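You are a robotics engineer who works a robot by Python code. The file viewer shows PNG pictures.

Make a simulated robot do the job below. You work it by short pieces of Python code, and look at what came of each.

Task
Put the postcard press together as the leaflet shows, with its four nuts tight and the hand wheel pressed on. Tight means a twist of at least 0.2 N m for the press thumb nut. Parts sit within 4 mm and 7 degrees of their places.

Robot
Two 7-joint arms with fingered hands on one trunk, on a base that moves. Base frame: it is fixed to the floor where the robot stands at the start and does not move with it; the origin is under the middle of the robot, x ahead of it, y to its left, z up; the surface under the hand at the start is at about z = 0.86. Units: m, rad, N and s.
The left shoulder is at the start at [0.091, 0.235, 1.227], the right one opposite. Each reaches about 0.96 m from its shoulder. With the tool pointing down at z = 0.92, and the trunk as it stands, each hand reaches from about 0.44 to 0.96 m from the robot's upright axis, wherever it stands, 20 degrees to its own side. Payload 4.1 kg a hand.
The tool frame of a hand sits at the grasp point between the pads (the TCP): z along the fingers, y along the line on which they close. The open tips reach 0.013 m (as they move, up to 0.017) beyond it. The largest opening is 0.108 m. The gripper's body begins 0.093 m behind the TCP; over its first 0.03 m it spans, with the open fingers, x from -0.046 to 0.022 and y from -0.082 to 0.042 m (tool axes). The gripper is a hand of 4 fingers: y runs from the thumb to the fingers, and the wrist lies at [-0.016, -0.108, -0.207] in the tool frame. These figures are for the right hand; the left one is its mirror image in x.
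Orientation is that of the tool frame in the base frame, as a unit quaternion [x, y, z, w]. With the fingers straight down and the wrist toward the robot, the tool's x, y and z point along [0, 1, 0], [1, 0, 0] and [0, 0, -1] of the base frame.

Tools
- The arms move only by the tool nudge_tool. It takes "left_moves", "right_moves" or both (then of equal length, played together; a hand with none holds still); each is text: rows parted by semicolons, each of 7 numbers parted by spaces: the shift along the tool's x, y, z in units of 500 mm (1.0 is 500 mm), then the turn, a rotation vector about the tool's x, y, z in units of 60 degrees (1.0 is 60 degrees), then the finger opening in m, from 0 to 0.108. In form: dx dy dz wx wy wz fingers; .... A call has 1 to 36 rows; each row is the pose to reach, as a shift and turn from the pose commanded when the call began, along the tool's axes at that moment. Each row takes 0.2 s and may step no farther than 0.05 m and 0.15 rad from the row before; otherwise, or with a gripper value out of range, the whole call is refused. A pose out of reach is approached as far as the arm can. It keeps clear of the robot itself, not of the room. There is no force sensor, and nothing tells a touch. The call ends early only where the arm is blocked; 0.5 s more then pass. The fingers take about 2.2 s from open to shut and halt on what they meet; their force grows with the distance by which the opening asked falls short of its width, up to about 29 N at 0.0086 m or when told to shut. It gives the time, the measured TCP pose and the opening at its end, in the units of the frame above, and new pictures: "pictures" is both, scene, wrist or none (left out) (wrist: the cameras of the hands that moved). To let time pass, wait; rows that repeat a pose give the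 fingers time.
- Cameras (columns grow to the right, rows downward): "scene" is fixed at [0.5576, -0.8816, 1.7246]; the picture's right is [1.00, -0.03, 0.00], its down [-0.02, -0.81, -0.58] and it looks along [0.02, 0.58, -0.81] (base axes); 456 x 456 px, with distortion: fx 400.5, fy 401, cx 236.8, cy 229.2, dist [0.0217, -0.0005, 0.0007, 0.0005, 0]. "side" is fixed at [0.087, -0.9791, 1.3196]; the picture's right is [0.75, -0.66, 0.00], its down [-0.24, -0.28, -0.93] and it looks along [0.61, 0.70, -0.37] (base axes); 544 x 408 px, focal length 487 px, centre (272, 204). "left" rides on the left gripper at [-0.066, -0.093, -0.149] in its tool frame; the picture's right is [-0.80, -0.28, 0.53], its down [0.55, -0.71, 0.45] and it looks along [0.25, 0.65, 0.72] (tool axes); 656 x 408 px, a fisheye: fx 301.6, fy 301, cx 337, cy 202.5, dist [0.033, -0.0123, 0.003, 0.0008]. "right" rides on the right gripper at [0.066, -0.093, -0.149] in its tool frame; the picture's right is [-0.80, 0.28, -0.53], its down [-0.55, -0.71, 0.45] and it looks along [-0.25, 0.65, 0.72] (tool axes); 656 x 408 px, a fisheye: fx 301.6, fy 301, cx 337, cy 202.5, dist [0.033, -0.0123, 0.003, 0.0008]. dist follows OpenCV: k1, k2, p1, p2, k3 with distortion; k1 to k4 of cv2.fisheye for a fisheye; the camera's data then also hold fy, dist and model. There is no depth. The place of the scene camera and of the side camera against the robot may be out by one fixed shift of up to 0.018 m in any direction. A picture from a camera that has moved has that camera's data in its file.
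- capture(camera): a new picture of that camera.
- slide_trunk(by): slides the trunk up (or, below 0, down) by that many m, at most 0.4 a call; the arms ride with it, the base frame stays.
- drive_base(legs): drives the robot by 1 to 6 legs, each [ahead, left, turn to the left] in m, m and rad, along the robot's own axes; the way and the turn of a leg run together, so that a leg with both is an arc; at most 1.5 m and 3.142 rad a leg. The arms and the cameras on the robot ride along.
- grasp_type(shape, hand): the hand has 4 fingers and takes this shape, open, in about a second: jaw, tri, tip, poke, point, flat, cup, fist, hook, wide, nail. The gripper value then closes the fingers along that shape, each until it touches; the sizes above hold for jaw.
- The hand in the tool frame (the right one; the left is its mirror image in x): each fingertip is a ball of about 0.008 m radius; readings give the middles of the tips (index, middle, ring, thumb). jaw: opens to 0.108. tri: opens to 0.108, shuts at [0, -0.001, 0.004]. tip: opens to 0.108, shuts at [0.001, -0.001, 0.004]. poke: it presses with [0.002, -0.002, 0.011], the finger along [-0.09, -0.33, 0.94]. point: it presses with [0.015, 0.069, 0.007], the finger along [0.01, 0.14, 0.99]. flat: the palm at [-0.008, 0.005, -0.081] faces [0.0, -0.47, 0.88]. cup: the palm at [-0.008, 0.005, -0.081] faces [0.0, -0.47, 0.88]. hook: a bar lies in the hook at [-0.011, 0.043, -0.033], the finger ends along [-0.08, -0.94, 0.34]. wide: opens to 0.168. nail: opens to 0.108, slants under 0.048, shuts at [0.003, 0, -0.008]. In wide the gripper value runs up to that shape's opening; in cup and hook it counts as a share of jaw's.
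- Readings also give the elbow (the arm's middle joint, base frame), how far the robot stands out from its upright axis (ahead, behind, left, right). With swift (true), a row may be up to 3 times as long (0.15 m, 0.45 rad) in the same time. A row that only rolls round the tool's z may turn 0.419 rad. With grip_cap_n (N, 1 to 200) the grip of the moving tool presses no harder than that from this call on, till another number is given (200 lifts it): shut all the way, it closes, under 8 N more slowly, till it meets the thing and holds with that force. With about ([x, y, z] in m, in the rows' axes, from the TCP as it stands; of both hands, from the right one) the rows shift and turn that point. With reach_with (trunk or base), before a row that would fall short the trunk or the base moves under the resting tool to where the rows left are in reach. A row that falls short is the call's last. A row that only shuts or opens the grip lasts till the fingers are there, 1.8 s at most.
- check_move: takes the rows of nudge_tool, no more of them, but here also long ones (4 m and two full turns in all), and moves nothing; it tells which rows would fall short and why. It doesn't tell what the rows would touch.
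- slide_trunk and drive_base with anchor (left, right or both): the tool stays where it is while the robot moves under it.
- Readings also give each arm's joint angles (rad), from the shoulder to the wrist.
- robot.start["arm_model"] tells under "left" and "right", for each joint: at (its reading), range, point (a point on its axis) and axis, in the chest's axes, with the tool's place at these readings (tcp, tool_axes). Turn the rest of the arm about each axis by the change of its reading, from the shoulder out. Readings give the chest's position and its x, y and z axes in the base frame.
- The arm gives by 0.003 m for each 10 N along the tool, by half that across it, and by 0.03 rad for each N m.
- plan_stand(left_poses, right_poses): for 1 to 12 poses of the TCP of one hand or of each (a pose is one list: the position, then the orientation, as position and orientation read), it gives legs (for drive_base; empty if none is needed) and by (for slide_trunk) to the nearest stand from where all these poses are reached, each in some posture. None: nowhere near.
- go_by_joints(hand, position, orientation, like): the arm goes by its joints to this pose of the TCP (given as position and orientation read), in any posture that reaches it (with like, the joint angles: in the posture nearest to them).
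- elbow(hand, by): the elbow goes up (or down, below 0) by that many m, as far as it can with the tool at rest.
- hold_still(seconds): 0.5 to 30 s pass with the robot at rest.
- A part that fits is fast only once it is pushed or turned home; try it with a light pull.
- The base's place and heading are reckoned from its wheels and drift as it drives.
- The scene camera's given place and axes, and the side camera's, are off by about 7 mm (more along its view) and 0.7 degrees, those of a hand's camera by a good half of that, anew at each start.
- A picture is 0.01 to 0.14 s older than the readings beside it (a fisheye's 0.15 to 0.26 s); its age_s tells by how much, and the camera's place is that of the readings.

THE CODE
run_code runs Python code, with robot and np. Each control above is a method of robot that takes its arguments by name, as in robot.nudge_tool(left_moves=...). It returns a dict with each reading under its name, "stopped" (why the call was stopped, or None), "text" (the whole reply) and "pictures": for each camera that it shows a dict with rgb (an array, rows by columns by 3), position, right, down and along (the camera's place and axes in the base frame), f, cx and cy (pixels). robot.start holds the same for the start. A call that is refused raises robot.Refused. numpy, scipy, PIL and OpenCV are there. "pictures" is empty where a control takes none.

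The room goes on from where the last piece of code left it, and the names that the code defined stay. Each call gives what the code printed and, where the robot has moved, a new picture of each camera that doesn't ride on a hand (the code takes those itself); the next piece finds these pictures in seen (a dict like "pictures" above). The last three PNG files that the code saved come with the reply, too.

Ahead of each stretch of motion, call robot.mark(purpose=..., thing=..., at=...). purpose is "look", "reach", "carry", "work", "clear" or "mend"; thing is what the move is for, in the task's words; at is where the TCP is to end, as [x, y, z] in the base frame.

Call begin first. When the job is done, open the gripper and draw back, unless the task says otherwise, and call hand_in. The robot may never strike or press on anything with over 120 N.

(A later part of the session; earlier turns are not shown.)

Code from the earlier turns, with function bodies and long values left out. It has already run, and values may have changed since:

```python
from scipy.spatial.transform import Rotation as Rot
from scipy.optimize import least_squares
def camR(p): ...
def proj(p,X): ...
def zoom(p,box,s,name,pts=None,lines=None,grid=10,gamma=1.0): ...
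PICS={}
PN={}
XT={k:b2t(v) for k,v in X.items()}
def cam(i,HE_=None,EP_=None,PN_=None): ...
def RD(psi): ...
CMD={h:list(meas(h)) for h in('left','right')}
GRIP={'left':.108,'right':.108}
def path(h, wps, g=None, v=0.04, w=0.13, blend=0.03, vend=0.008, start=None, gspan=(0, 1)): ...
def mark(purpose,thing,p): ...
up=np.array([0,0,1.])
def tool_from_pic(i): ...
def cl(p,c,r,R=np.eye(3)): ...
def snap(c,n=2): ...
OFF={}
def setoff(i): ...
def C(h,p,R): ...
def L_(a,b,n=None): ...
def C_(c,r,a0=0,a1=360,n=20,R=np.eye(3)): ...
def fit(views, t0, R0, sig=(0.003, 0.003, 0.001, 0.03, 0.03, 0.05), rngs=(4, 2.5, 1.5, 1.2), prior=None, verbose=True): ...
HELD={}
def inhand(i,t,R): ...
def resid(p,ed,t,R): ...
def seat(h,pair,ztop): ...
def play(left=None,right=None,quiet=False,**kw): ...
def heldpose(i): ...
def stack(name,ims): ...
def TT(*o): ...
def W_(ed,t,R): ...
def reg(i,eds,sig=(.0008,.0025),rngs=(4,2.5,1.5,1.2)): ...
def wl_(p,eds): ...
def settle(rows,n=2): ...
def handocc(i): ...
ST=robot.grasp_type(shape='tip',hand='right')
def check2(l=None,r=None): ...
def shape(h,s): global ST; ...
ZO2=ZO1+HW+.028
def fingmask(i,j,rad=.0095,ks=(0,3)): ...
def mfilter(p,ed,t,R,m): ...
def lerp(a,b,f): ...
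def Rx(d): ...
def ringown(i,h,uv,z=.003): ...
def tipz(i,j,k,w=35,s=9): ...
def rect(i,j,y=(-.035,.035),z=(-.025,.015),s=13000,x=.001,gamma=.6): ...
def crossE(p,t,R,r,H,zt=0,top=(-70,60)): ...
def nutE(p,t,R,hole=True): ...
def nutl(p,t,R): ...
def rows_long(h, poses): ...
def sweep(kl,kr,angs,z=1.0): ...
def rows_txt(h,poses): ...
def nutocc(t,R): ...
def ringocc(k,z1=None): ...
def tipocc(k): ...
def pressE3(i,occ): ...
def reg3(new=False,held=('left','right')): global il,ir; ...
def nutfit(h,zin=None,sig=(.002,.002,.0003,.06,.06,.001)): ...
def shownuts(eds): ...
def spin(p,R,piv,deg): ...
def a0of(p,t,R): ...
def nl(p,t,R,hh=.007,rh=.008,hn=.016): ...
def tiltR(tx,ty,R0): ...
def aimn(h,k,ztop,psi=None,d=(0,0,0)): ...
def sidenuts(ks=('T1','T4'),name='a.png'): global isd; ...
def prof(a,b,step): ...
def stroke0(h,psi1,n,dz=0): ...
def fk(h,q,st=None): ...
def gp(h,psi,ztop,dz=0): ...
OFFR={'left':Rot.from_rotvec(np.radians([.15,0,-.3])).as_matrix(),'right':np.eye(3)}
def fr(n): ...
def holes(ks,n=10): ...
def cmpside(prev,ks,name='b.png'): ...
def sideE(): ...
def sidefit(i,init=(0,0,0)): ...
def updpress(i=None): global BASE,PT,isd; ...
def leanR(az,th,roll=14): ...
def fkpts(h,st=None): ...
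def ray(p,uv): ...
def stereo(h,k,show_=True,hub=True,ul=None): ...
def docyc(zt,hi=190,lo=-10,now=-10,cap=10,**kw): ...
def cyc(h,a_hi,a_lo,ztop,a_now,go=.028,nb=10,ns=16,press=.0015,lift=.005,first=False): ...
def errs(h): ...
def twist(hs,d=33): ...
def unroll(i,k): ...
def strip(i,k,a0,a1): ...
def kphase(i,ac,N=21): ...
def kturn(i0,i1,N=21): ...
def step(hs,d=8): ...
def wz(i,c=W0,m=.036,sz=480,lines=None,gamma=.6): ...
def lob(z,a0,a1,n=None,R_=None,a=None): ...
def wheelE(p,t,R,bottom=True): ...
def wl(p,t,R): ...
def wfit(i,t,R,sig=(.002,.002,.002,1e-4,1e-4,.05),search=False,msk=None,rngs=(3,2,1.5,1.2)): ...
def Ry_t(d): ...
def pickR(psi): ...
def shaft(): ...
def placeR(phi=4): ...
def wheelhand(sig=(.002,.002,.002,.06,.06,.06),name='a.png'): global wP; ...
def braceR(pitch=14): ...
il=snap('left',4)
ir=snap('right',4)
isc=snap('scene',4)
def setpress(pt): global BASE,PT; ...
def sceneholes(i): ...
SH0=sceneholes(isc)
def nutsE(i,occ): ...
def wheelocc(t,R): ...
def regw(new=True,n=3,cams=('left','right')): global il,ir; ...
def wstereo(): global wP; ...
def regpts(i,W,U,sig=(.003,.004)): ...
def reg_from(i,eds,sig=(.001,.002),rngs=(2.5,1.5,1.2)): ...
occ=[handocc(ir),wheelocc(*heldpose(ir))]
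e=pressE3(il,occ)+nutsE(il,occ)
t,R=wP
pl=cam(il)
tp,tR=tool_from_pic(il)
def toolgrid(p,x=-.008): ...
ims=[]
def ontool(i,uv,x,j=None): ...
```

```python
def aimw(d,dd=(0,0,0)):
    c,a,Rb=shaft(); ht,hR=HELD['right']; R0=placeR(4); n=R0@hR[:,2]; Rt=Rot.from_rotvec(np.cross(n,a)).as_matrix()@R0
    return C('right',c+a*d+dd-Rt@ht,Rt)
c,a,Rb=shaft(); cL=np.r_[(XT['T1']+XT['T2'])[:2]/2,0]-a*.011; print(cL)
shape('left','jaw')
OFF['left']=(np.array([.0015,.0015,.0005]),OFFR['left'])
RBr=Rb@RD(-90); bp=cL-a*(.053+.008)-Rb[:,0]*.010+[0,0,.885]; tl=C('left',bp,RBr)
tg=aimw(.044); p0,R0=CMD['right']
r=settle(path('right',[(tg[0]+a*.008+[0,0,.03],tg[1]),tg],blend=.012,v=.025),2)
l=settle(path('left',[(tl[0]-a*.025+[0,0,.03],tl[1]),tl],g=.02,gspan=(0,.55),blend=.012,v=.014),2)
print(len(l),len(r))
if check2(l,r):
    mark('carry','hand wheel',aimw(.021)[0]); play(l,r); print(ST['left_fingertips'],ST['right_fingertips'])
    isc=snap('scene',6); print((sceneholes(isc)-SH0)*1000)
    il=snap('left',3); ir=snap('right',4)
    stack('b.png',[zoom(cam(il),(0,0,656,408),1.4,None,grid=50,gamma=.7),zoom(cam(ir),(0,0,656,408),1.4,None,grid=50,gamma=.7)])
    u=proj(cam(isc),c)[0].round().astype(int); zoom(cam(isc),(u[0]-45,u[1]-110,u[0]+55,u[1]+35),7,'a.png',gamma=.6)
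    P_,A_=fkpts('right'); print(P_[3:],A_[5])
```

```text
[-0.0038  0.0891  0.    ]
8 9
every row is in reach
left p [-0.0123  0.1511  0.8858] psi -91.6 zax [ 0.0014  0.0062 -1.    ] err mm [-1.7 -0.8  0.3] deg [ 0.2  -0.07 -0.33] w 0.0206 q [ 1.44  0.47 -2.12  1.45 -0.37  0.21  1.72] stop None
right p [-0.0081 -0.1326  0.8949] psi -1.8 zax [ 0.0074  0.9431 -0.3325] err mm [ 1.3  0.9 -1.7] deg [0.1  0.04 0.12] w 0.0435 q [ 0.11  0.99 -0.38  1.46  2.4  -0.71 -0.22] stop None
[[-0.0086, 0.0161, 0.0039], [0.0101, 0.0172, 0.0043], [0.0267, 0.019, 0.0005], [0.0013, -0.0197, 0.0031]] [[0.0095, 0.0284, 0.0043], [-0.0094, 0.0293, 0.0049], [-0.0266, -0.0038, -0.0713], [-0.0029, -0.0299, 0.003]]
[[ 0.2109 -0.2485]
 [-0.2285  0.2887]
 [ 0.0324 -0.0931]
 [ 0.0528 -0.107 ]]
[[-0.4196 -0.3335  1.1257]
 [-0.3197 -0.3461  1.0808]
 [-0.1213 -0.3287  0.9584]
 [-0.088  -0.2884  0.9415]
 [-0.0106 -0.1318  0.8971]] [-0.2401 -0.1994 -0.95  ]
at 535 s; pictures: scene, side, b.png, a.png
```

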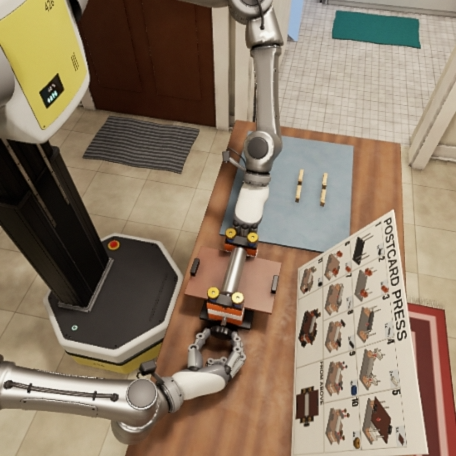

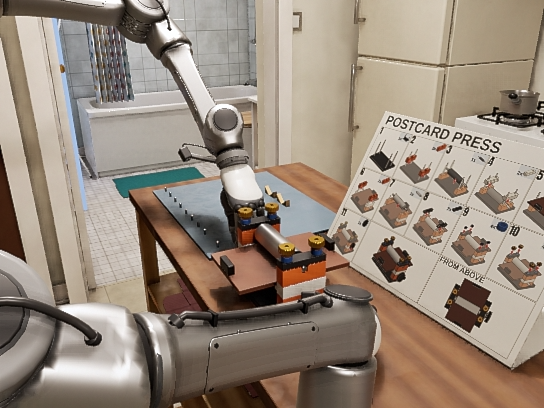

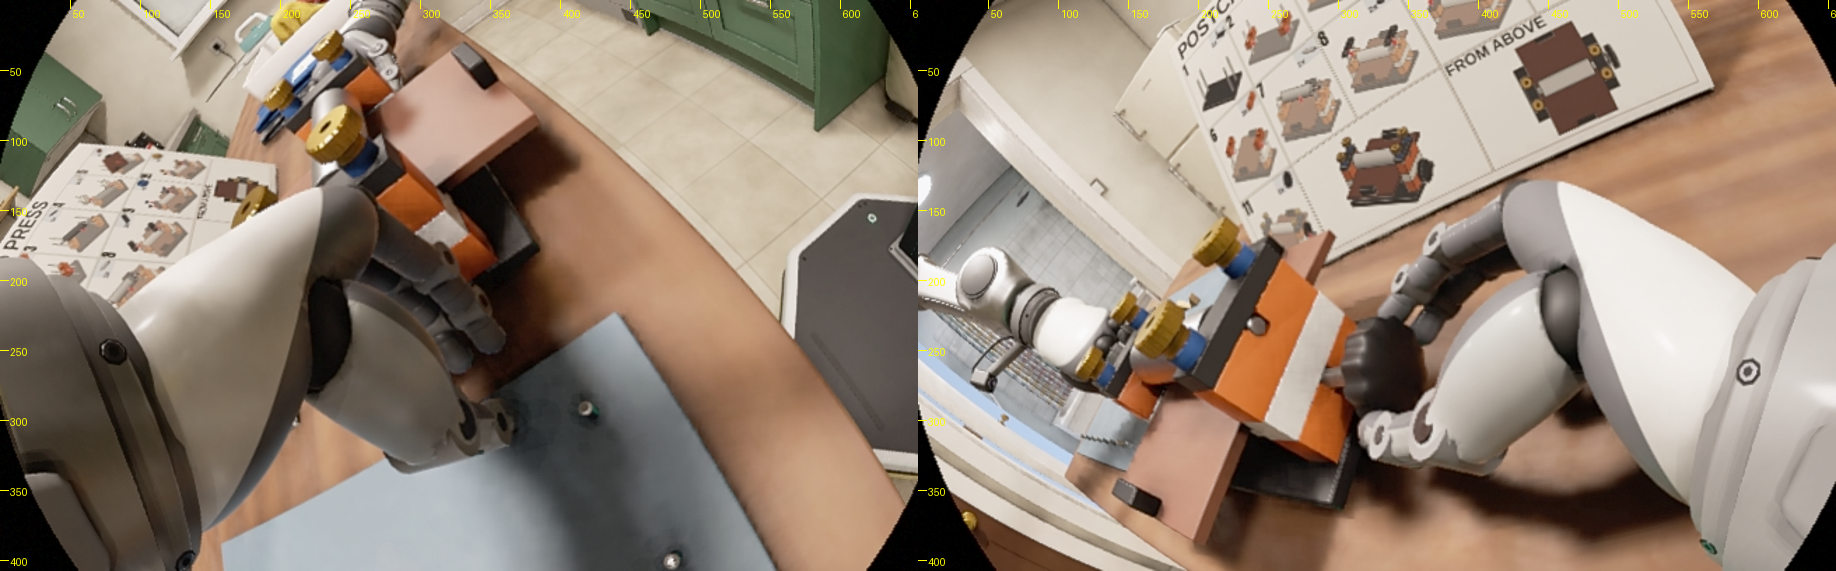

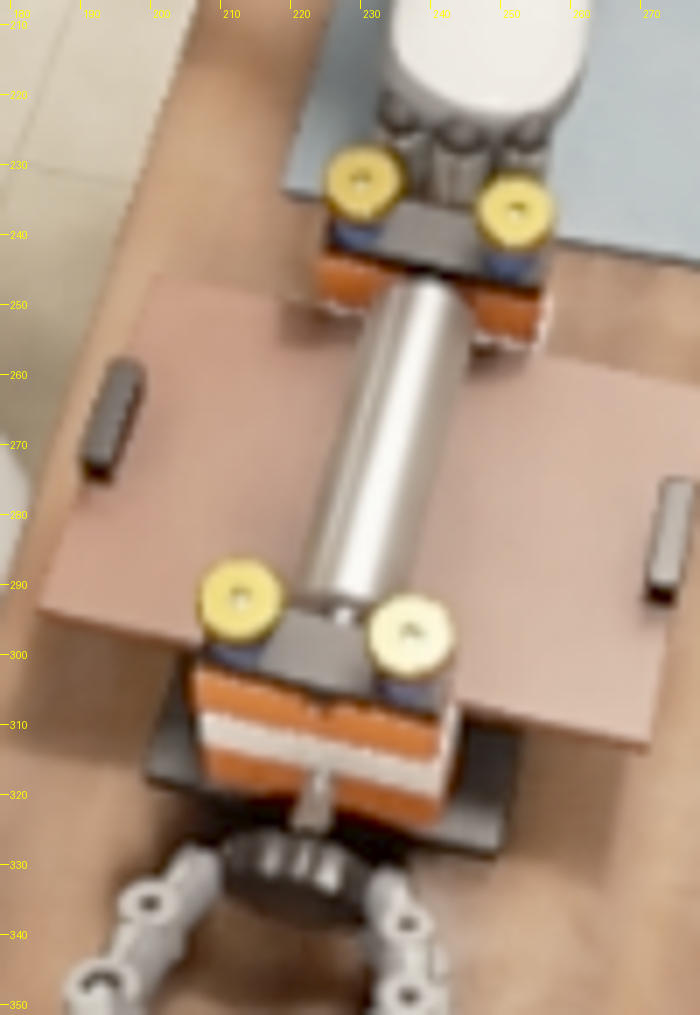

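```python
def shaftL(p,dz=0,d1=.018):
    c,a,Rb=shaft(); c=c+[0,0,dz]; Rs=np.array([Rb[:,0],up,a]).T; v=np.cross(a,p['position']-c); v/=np.linalg.norm(v)
    return [cl(p,c,.005,Rs),cl(p,c+a*d1,.005,Rs)]+[proj(p,np.array([c+s*.005*v,c+a*d1+s*.005*v])) for s in(1,-1)]
def regr():
    PN.pop(ir,None); occ=[wheelocc(*heldpose(ir))]; e=pressE3(ir,occ)+nutsE(ir,occ); reg(ir,e,sig=(.0015,.003),rngs=(6,4,2.5,1.5,1.2)); setoff(ir); return e
def wrep(t,R,nm=''):
    c,a,Rb=shaft(); hb=t-R[:,2]*.018; f=lambda v:np.array([(v-c)@Rb[:,0],(v-c)@a,v[2]-c[2]])*1000
    print(nm,'top (e1,out,z)',f(t).round(1),'hub face',f(hb).round(1),'axis tilt e1,z',np.degrees([R[:,2]@Rb[:,0],R[2,2]]).round(1))
e=regr(); H0=HELD['right']; wrep(*heldpose(ir),'by hand model'); wheelhand(name=None); wrep(*wP,'mono fit'); 
p=cam(ir); zoom(p,(195,165,385,375),5.5,'a.png',lines=wl_(p,e)+shaftL(p)+wl(p,*wP),gamma=.55,grid=20)
def regscene():
    PN.pop(isc,None); p=cam(isc); c,a,Rb=shaft(); e=[]
    for k in('T3','T4'): e+=W_([C_([0,0,-.001],.0118,0,360,30)],np.r_[XT[k][:2],.9812],np.eye(3))
    t,R=seat('x','right',ZO2); s=np.sign((R.T@(p['position']-t))[1])
    e+=W_([L_([q*.038,s*.011,-.002],[q*.038,s*.011,-.075],30) for q in(1,-1)]+[L_([q*.036,s*.011,z],[q*.010,s*.011,z],14) for q in(1,-1) for z in(0,-.028,-.049,-.077)],t,R)
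    reg(isc,e,sig=(.004,.0002),rngs=(2,1.5,1.2)); return e
es=regscene(); p=cam(isc); u=proj(p,c+a*.015)[0].round().astype(int); box=(u[0]-27,u[1]-36,u[0]+27,u[1]+22)
stack('b.png',[zoom(p,box,16,None,gamma=.5),zoom(p,box,16,None,gamma=.5,lines=wl_(p,es)+shaftL(p)+wl(p,*wP))])
```

```text
reg ri123 [ 2.78  2.54  0.28  1.8  -1.13  1.61] [0.2, -0.8, -0.7, -0.55, -0.5, 0.1, 0.0, -1.0, -1.05, 0.7, 0.5, 0.2, -0.4, 1.0, -0.2, 0.4, -1.5, 0.1, 0.2, -0.2, -0.1, -0.25, 0.6, 0.05, -0.9, -0.9, 0.7, 0.25, 0.0, 1.45, 0.2, -0.4, 1.1, 0.3, 0.25, 0.35, 0.05, 0.0, 0.1]
ri123 true [-0.01   -0.1345  0.8924] cmd-true mm [0.6 1.  4.2] deg(tool) [-0.07 -0.26 -0.1 ]
by hand model top (e1,out,z) [ 0.5 43.4 -1.5] hub face [ 0.4 25.4 -1.4] axis tilt e1,z [ 0.4 -0.3]
ri123 t [-0.0114 -0.1342  0.8926] yaw 0.1 n [-0.008 -1.    -0.013] sc 0.53 [-0.1, 0.1, -0.2]
ri123 t [-0.0125 -0.1358  0.8942] yaw 0.8 n [-0.01  -0.999 -0.034] sc 0.53 [-0.1, 0.0, -0.1]
in tool [ 1.1 -2.6 -1.8] rot [  23.37  -10.79 -120.56]
n in tool [-0.36   0.026 -0.932] lean 21.1 side 1.5
mono fit top (e1,out,z) [-2.3 46.8  1.7] hub face [-2.6 28.8  2.3] axis tilt e1,z [ 1.  -1.9]
reg sc11 [ 0.2   1.64  4.78  0.01  0.   -0.  ] [-0.1, -0.2, -0.2, 0.9, 0.4, 0.2, -0.6, -0.8, -0.05, 0.0, 0.55, 0.6]
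at 535 s; pictures: a.png, b.png
```

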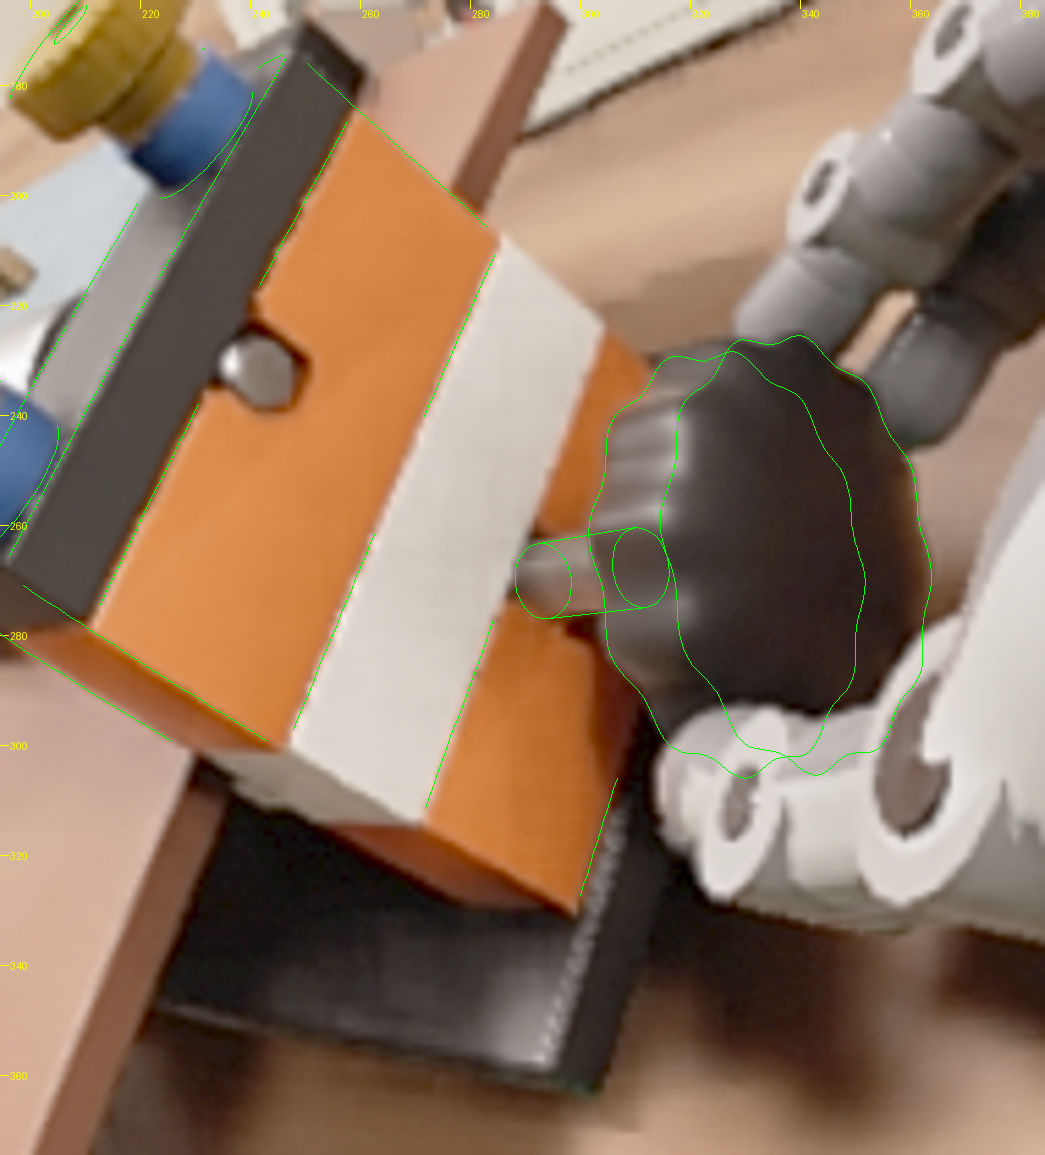

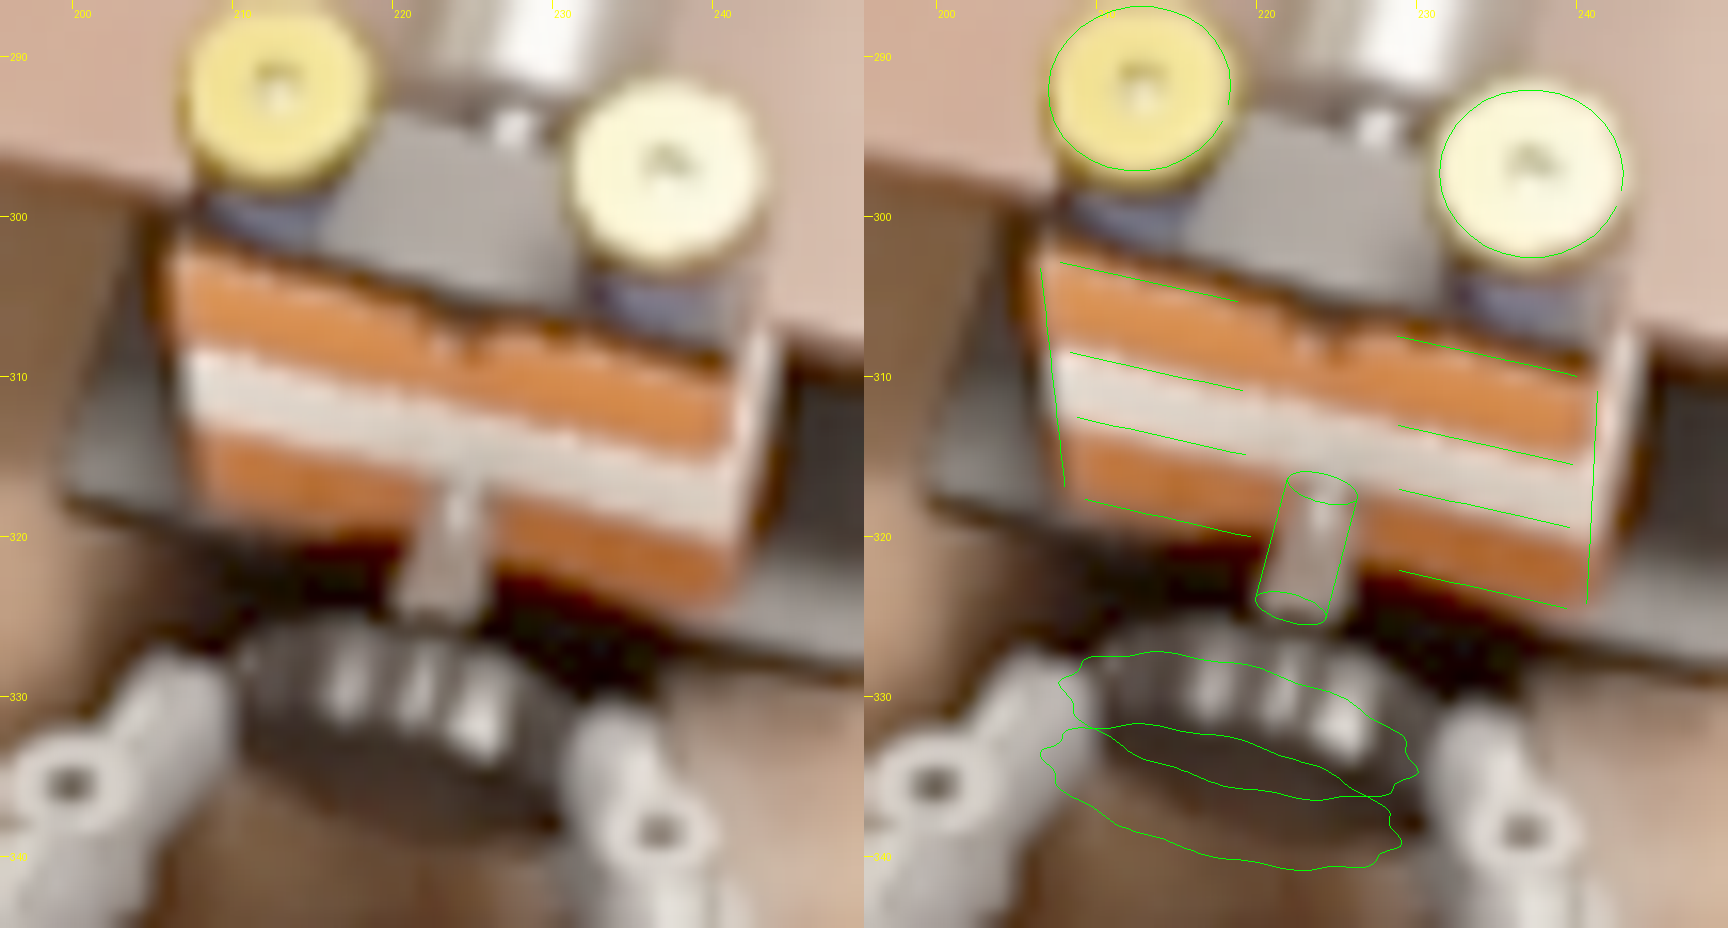

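```python
import inspect
HELD['right']=H0
print(H0)
print(CMD, GRIP, OFF)
```

```text
(array([-0.0006,  0.0004,  0.0024]), array([[-0.5061,  0.7949, -0.3347],
       [ 0.841 ,  0.5409,  0.0127],
       [ 0.1911, -0.275 , -0.9422]]))
{'left': [array([-0.0106,  0.1519,  0.8855]), array([[ 0.9997, -0.023 ,  0.0001],
       [-0.023 , -0.9997,  0.0026],
       [ 0.    , -0.0026, -1.    ]])], 'right': [array([-0.0093, -0.1335,  0.8966]), array([[ 0.0759,  0.9971,  0.0096],
       [ 0.3325, -0.0344,  0.9425],
       [ 0.9401, -0.0683, -0.3341]])]} {'left': np.float64(0.020000000000000004), 'right': np.float64(0.0)} {'left': (array([0.0015, 0.0015, 0.0005]), array([[ 1.    ,  0.0052, -0.    ],
       [-0.0052,  1.    , -0.0026],
       [-0.    ,  0.0026,  1.    ]])), 'right': (array([0.0006, 0.001 , 0.0042]), array([[ 1.    ,  0.0018, -0.0046],
       [-0.0018,  1.    ,  0.0012],
       [ 0.0046, -0.0011,  1.    ]]))}
at 535 s; pictures: none, as the robot has not moved
```

```python
il=snap('left',3); ir=snap('right',3); isc=snap('scene',6)
c,a,Rb=shaft()
print(c,a)
from PIL import Image
Image.fromarray(cam(ir)['rgb'].astype(np.uint8)).resize((1312,816)).save('a.png')
Image.fromarray(cam(il)['rgb'].astype(np.uint8)).resize((1312,816)).save('b.png')
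wz(isc,c+a*.02,m=.09,sz=1000,gamma=.7).save('c.png')
```

```text
[-0.0088 -0.089   0.8925] [-0.0282 -0.9996 -0.    ]
at 535 s; pictures: a.png, b.png, c.png
```

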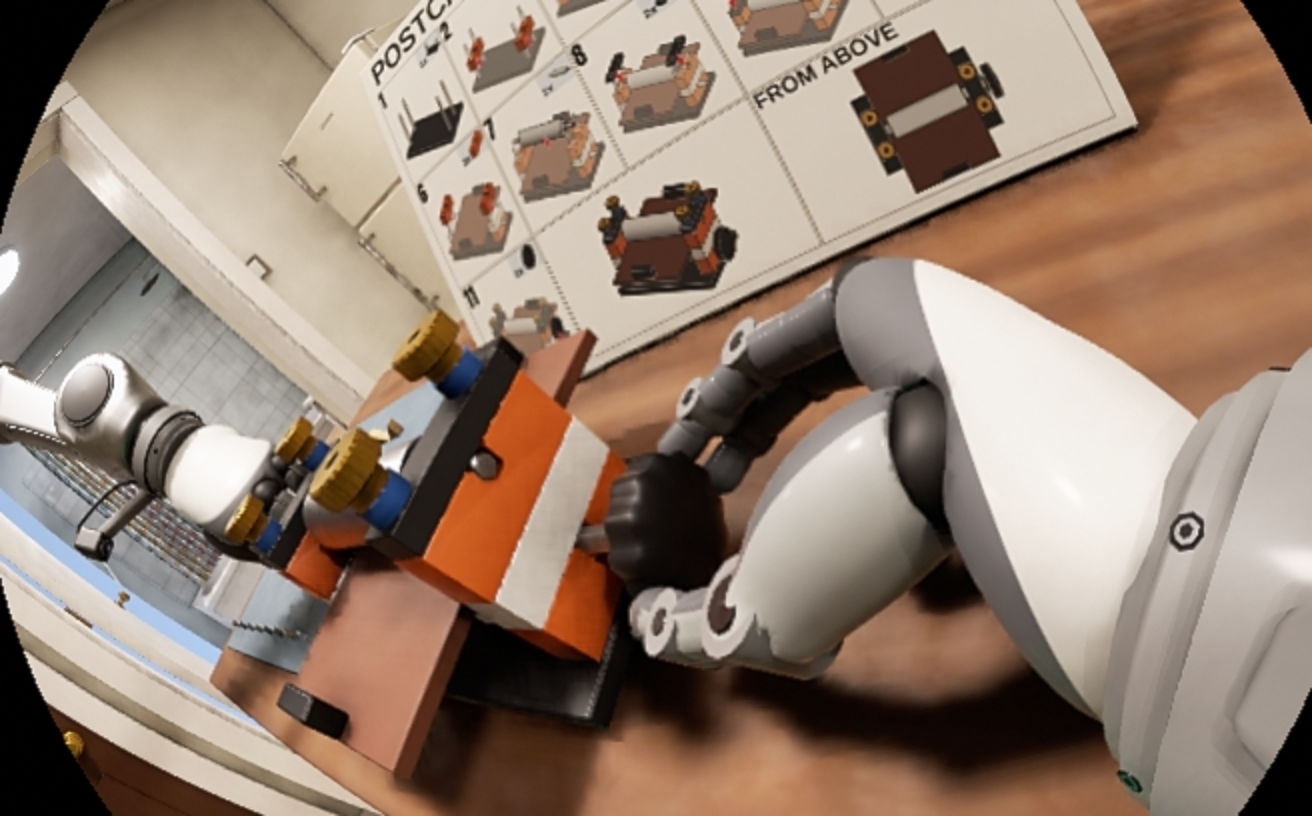

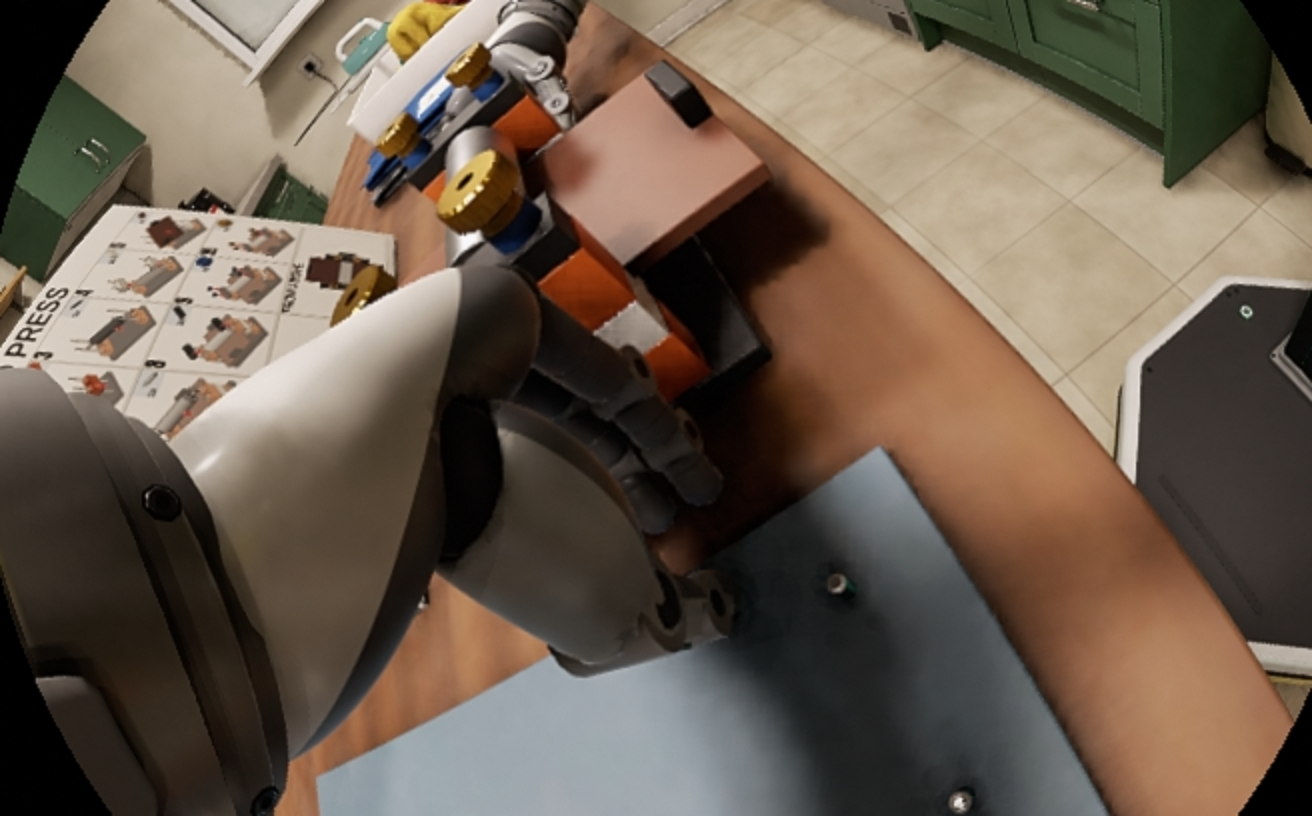

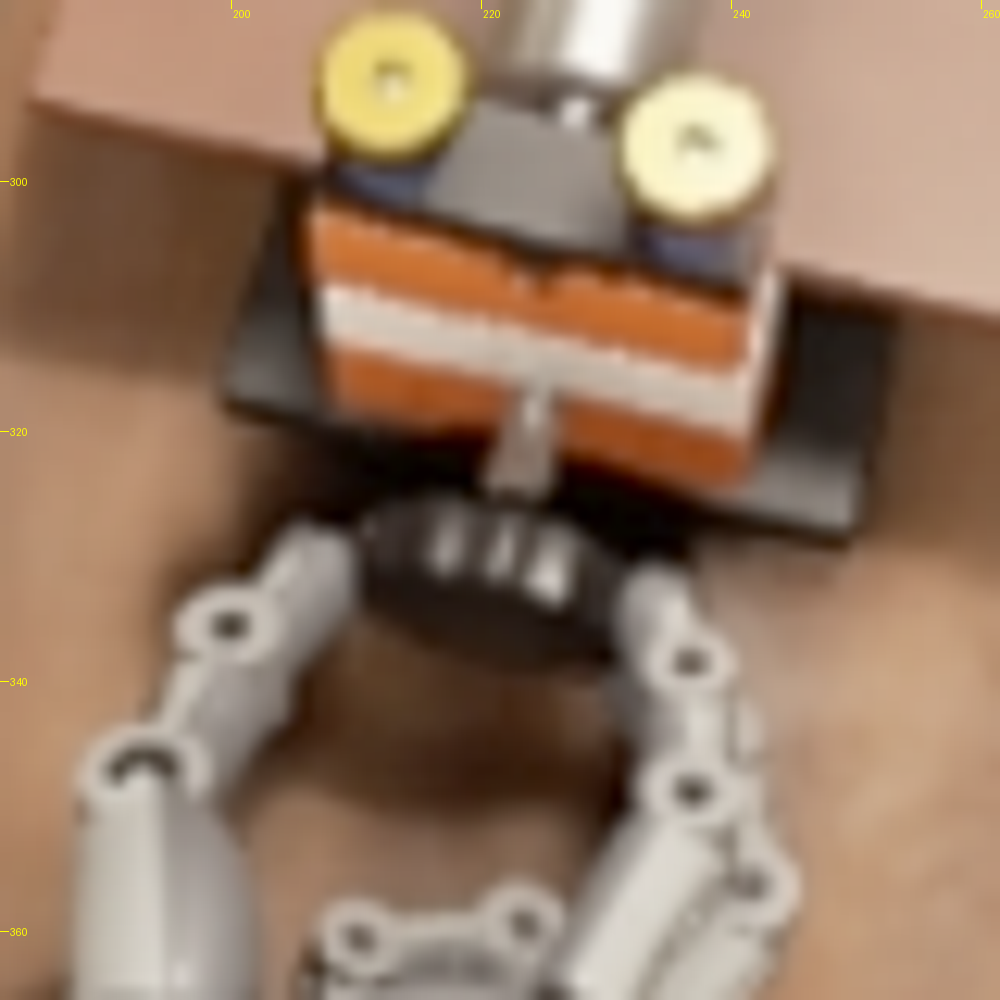

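```python
e=regr(); es=regscene()
t0,R0=heldpose(ir); wrep(t0,R0,'hand model')
msk=fingmask(ir,ir,.008,ks=(0,1,3))
pr=cam(ir); ps=cam(isc)
edr=mfilter(pr,wheelE(pr,t0,R0),t0,R0,msk)
for sg in (.0005,.001,.002):
    t1,R1=fit([(pr,edr)],t0,R0,sig=(sg,sg,sg,.02,.04,.02),rngs=(3,2,1.5,1.2),verbose=False); wrep(t1,R1,'mono %g'%sg)
eds=wheelE(ps,t0,R0)
t2,R2=fit([(pr,edr),(ps,eds)],t0,R0,sig=(.001,.001,.001,.02,.04,.02),rngs=(2,1.5,1.2)); wrep(t2,R2,'stereo')
wz(ir,t0,m=.05,sz=1000,lines=wl(pr,t0,R0)+shaftL(pr),gamma=.45).save('a.png')
wz(isc,t0+[0,.012,0],m=.05,sz=1000,lines=wl(ps,t0,R0)+shaftL(ps),gamma=.5).save('b.png')
wz(isc,t0+[0,.012,0],m=.05,sz=1000,gamma=.5).save('c.png')
```

```text
reg ri124 [ 2.81  2.6   0.33  1.82 -1.31  2.11] [0.1, -0.9, -0.7, -0.6, -0.45, 0.0, 0.0, -1.1, -1.1, 0.7, 0.5, 0.2, -0.4, 1.0, -0.2, 0.4, -1.5, 0.2, 0.2, -0.15, -0.1, -0.25, 0.5, 0.05, -1.0, -0.8, 0.7, 0.25, 0.0, 1.45, 0.2, -0.4, 1.1, 0.2, 0.2, 0.4, 0.05, 0.0, 0.1]
ri124 true [-0.01   -0.1345  0.8923] cmd-true mm [0.6 1.  4.3] deg(tool) [-0.06 -0.29 -0.12]
reg sc12 [ 0.19  1.65  4.85  0.01  0.   -0.  ] [-0.1, -0.2, -0.2, 0.9, 0.4, 0.2, -0.6, -0.9, -0.05, 0.0, 0.6, 0.6]
hand model top (e1,out,z) [ 0.5 43.4 -1.5] hub face [ 0.3 25.4 -1.4] axis tilt e1,z [ 0.4 -0.3]
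mono 0.0005 top (e1,out,z) [-0.3 43.4 -1.5] hub face [-0.6 25.4 -1.7] axis tilt e1,z [1.1 0.6]
mono 0.001 top (e1,out,z) [-0.5 43.8 -1.1] hub face [-0.9 25.8 -1.2] axis tilt e1,z [1.2 0.3]
mono 0.002 top (e1,out,z) [-1.2 44.8 -0.2] hub face [-1.5 26.9  0. ] axis tilt e1,z [ 1.  -0.6]
fit t [-0.0085 -0.1306  0.8899] d mm [ 1.1  1.8 -1.1] rot deg [ 0.8  -2.03 -1.94] med 0.36 n 300 sd [0.14 0.18 0.19 0.25 0.61 0.35]
stereo top (e1,out,z) [ 1.5 41.5 -2.6] hub face [ 2.  23.5 -2.2] axis tilt e1,z [-1.5 -1.2]
at 535 s; pictures: a.png, b.png, c.png
```

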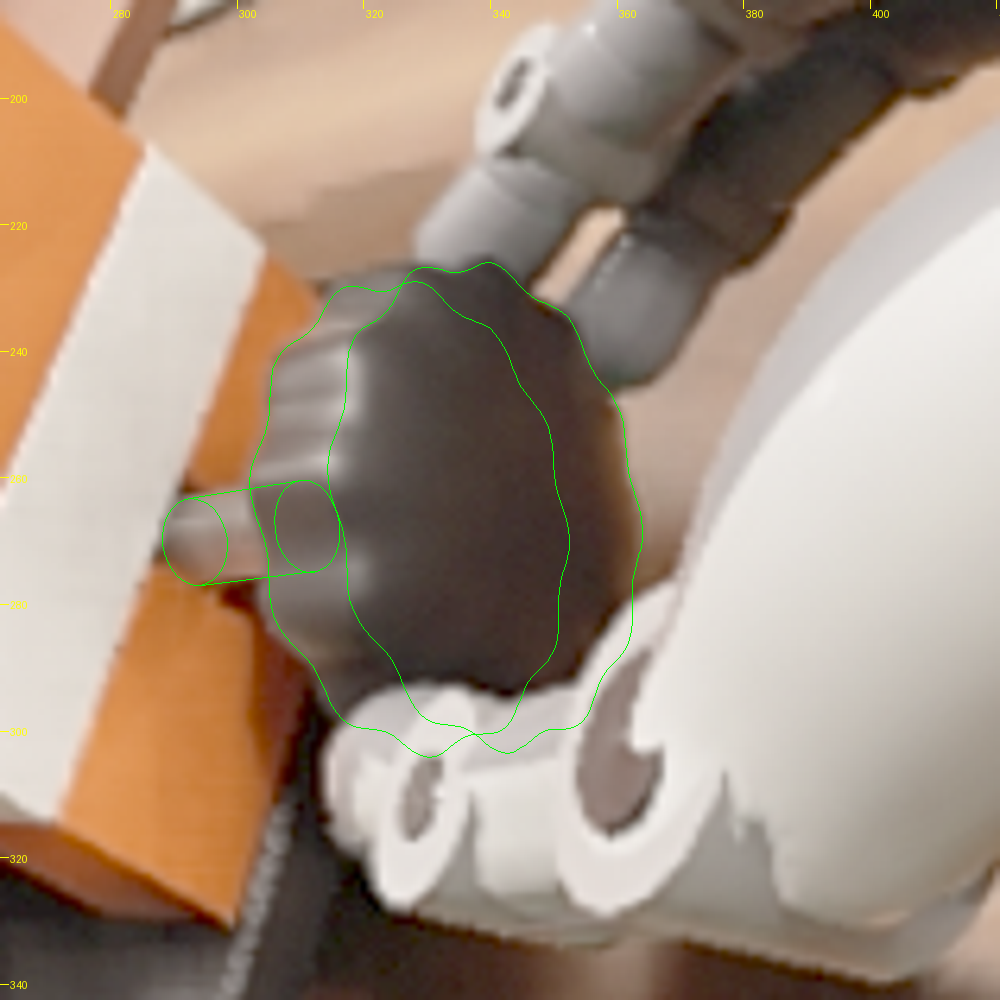

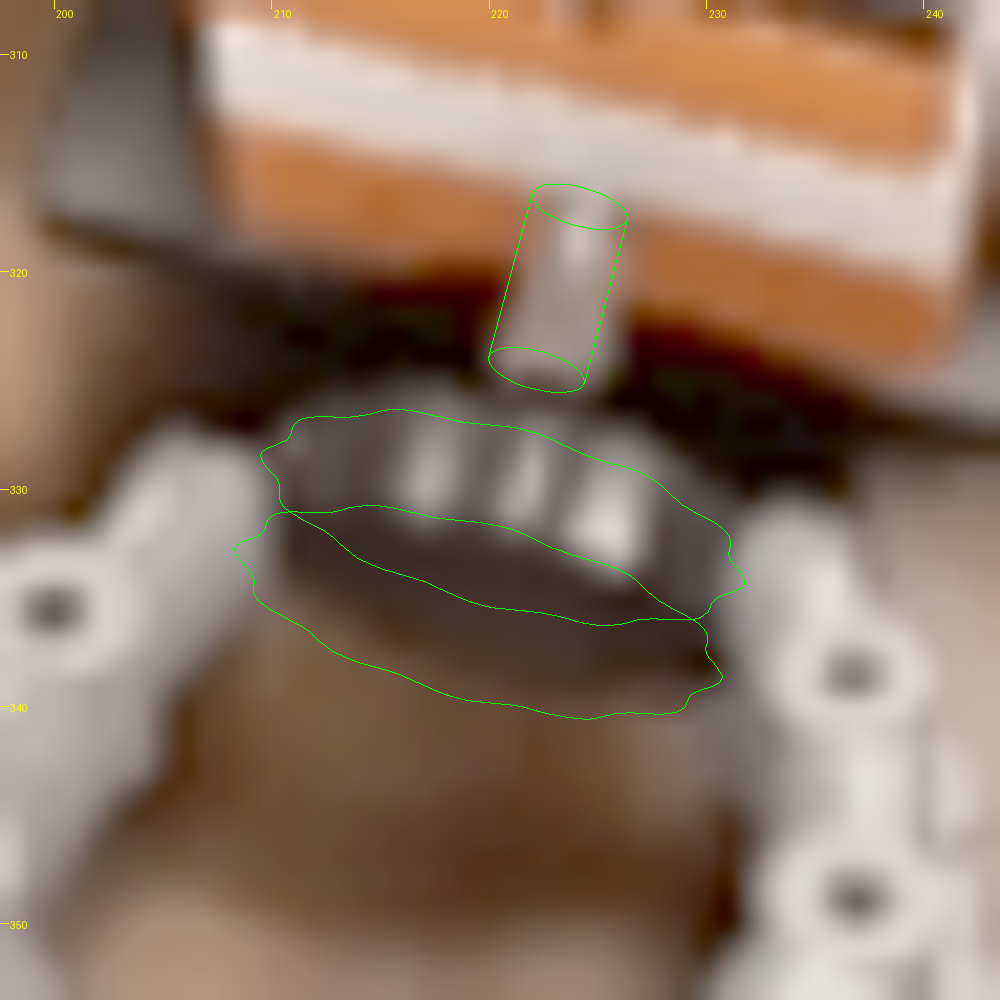

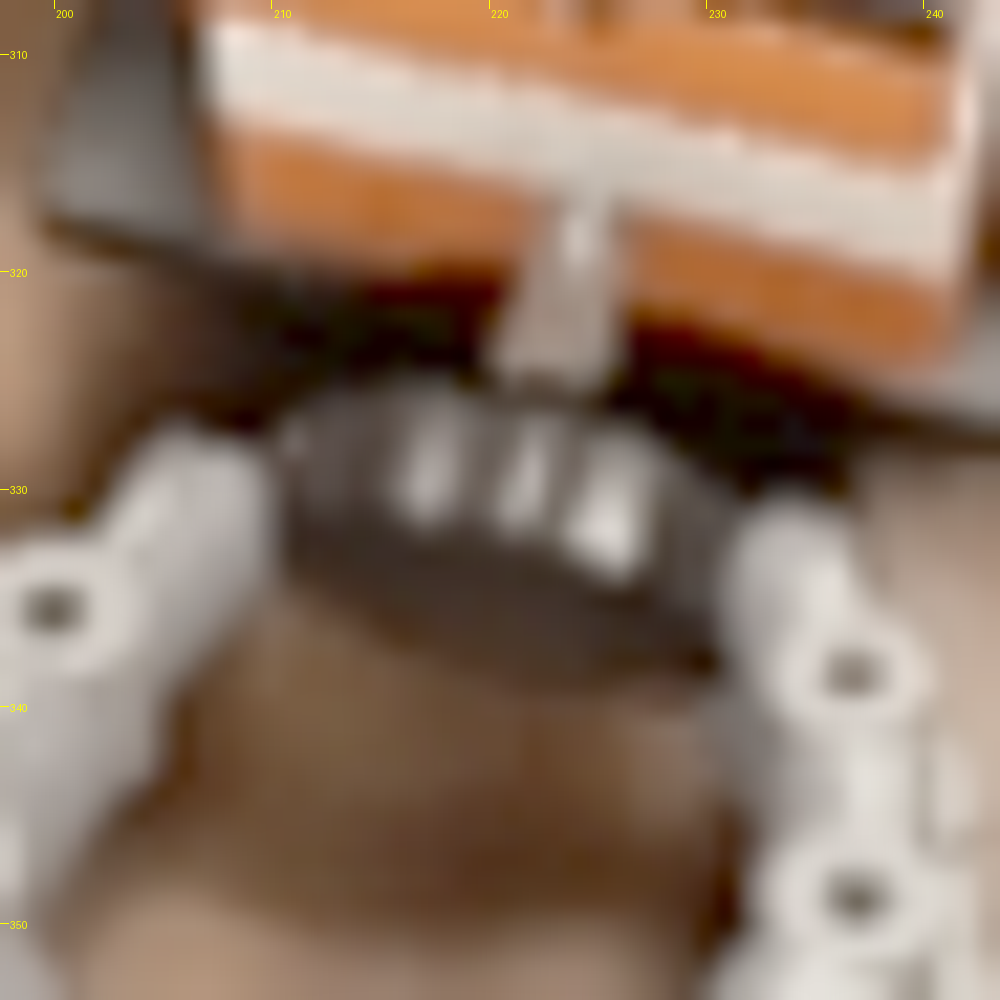

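```python
c,a,Rb=shaft()
tw=c+Rb[:,0]*.0007+a*.0424+np.array([0,0,-.002])
inhand(ir,tw,R0); H1=HELD['right']
eL0=errs('left'); eR0=errs('right'); print('before',eL0,eR0)
pA=aimw(.041); pB=aimw(.0338)
rr=settle(path('right',[pA,pB],v=.003,blend=.001,vend=.002),2)
pl=CMD['left'][0]+a*.0065
ll=settle(path('left',[(pl,None)],v=.003,vend=.002),2)
print(len(rr),len(ll))
mark('carry','hand wheel',pB[0]-OFF['right'][0])
play(left=ll,right=rr)
print(errs('left'),errs('right'))
il=snap('left',3); ir=snap('right',3); isc=snap('scene',6)
print((sceneholes(isc)-SH0)*1000)
e=regr(); es=regscene()
t0,R0=heldpose(ir); wrep(t0,R0,'hand model'); pr=cam(ir); ps=cam(isc)
wz(ir,t0,m=.05,sz=900,lines=wl(pr,t0,R0)+shaftL(pr),gamma=.45).save('a.png')
wz(isc,t0+[0,.012,0],m=.05,sz=900,lines=wl(ps,t0,R0)+shaftL(ps),gamma=.5).save('b.png')
```

```text
in tool [-0.7  0.7  3.5] rot [  21.32  -10.64 -121.21]
before (array([-1.7,  0.9, -0.3]), np.float64(-0.33)) (array([-1.2,  1.4,  1.4]), np.float64(0.12))
6 5
left p [-0.0108  0.1454  0.8866] psi -91.4 zax [-0.0002  0.002  -1.    ] err mm [-0.  -0.   1.1] deg [-0.04  0.02 -0.09] w 0.0197 q [ 1.44  0.46 -2.12  1.44 -0.36  0.21  1.72] stop None
right p [-0.008  -0.1238  0.8997] psi -2.4 zax [ 0.0163  0.9399 -0.341 ] err mm [1.8 1.  1.1] deg [-0.09 -0.14  0.02] w 0.0396 q [ 0.1   1.   -0.39  1.51  2.39 -0.66 -0.19] stop None
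(array([-0. ,  0. , -1.1]), np.float64(-0.09)) (array([1.5, 1.7, 0.6]), np.float64(0.02))
[[ 0.1407 -0.1686]
 [-0.232   0.3332]
 [ 0.0456 -0.0916]
 [ 0.0521 -0.1411]]
reg ri125 [ 3.72  3.13 -0.26  2.62 -4.25  4.85] [-0.75, -0.5, -1.5, -1.45, -1.2, -0.5, 0.2, 0.0, -0.2, -1.55, 0.5, 0.8, 0.7, 0.0, -0.5, 0.4, -0.7, 0.1, 0.55, -0.1, 0.0, -0.1, -0.05, -0.2, 0.6, 0.4, -0.35, -0.05, -0.2, 0.1, 0.25, -0.2, 0.1, 0.0, 0.25, -0.05, -0.25, -1.6, 0.4]
ri125 true [-0.0099 -0.126   0.8962] cmd-true mm [0.1 1.2 2.4] deg(tool) [ 0.23 -0.37 -0.01]
reg sc13 [ 0.32  1.46  3.44  0.01  0.   -0.01] [-0.1, -0.2, -0.2, 1.0, 0.3, 0.2, -0.7, -0.2, 0.0, 0.0, 0.65, -0.2]
hand model top (e1,out,z) [ 0.6 34.   1.8] hub face [ 0.7 16.   1.8] axis tilt e1,z [-0.2 -0.1]
at 537 s; pictures: scene, side, a.png, b.png
```

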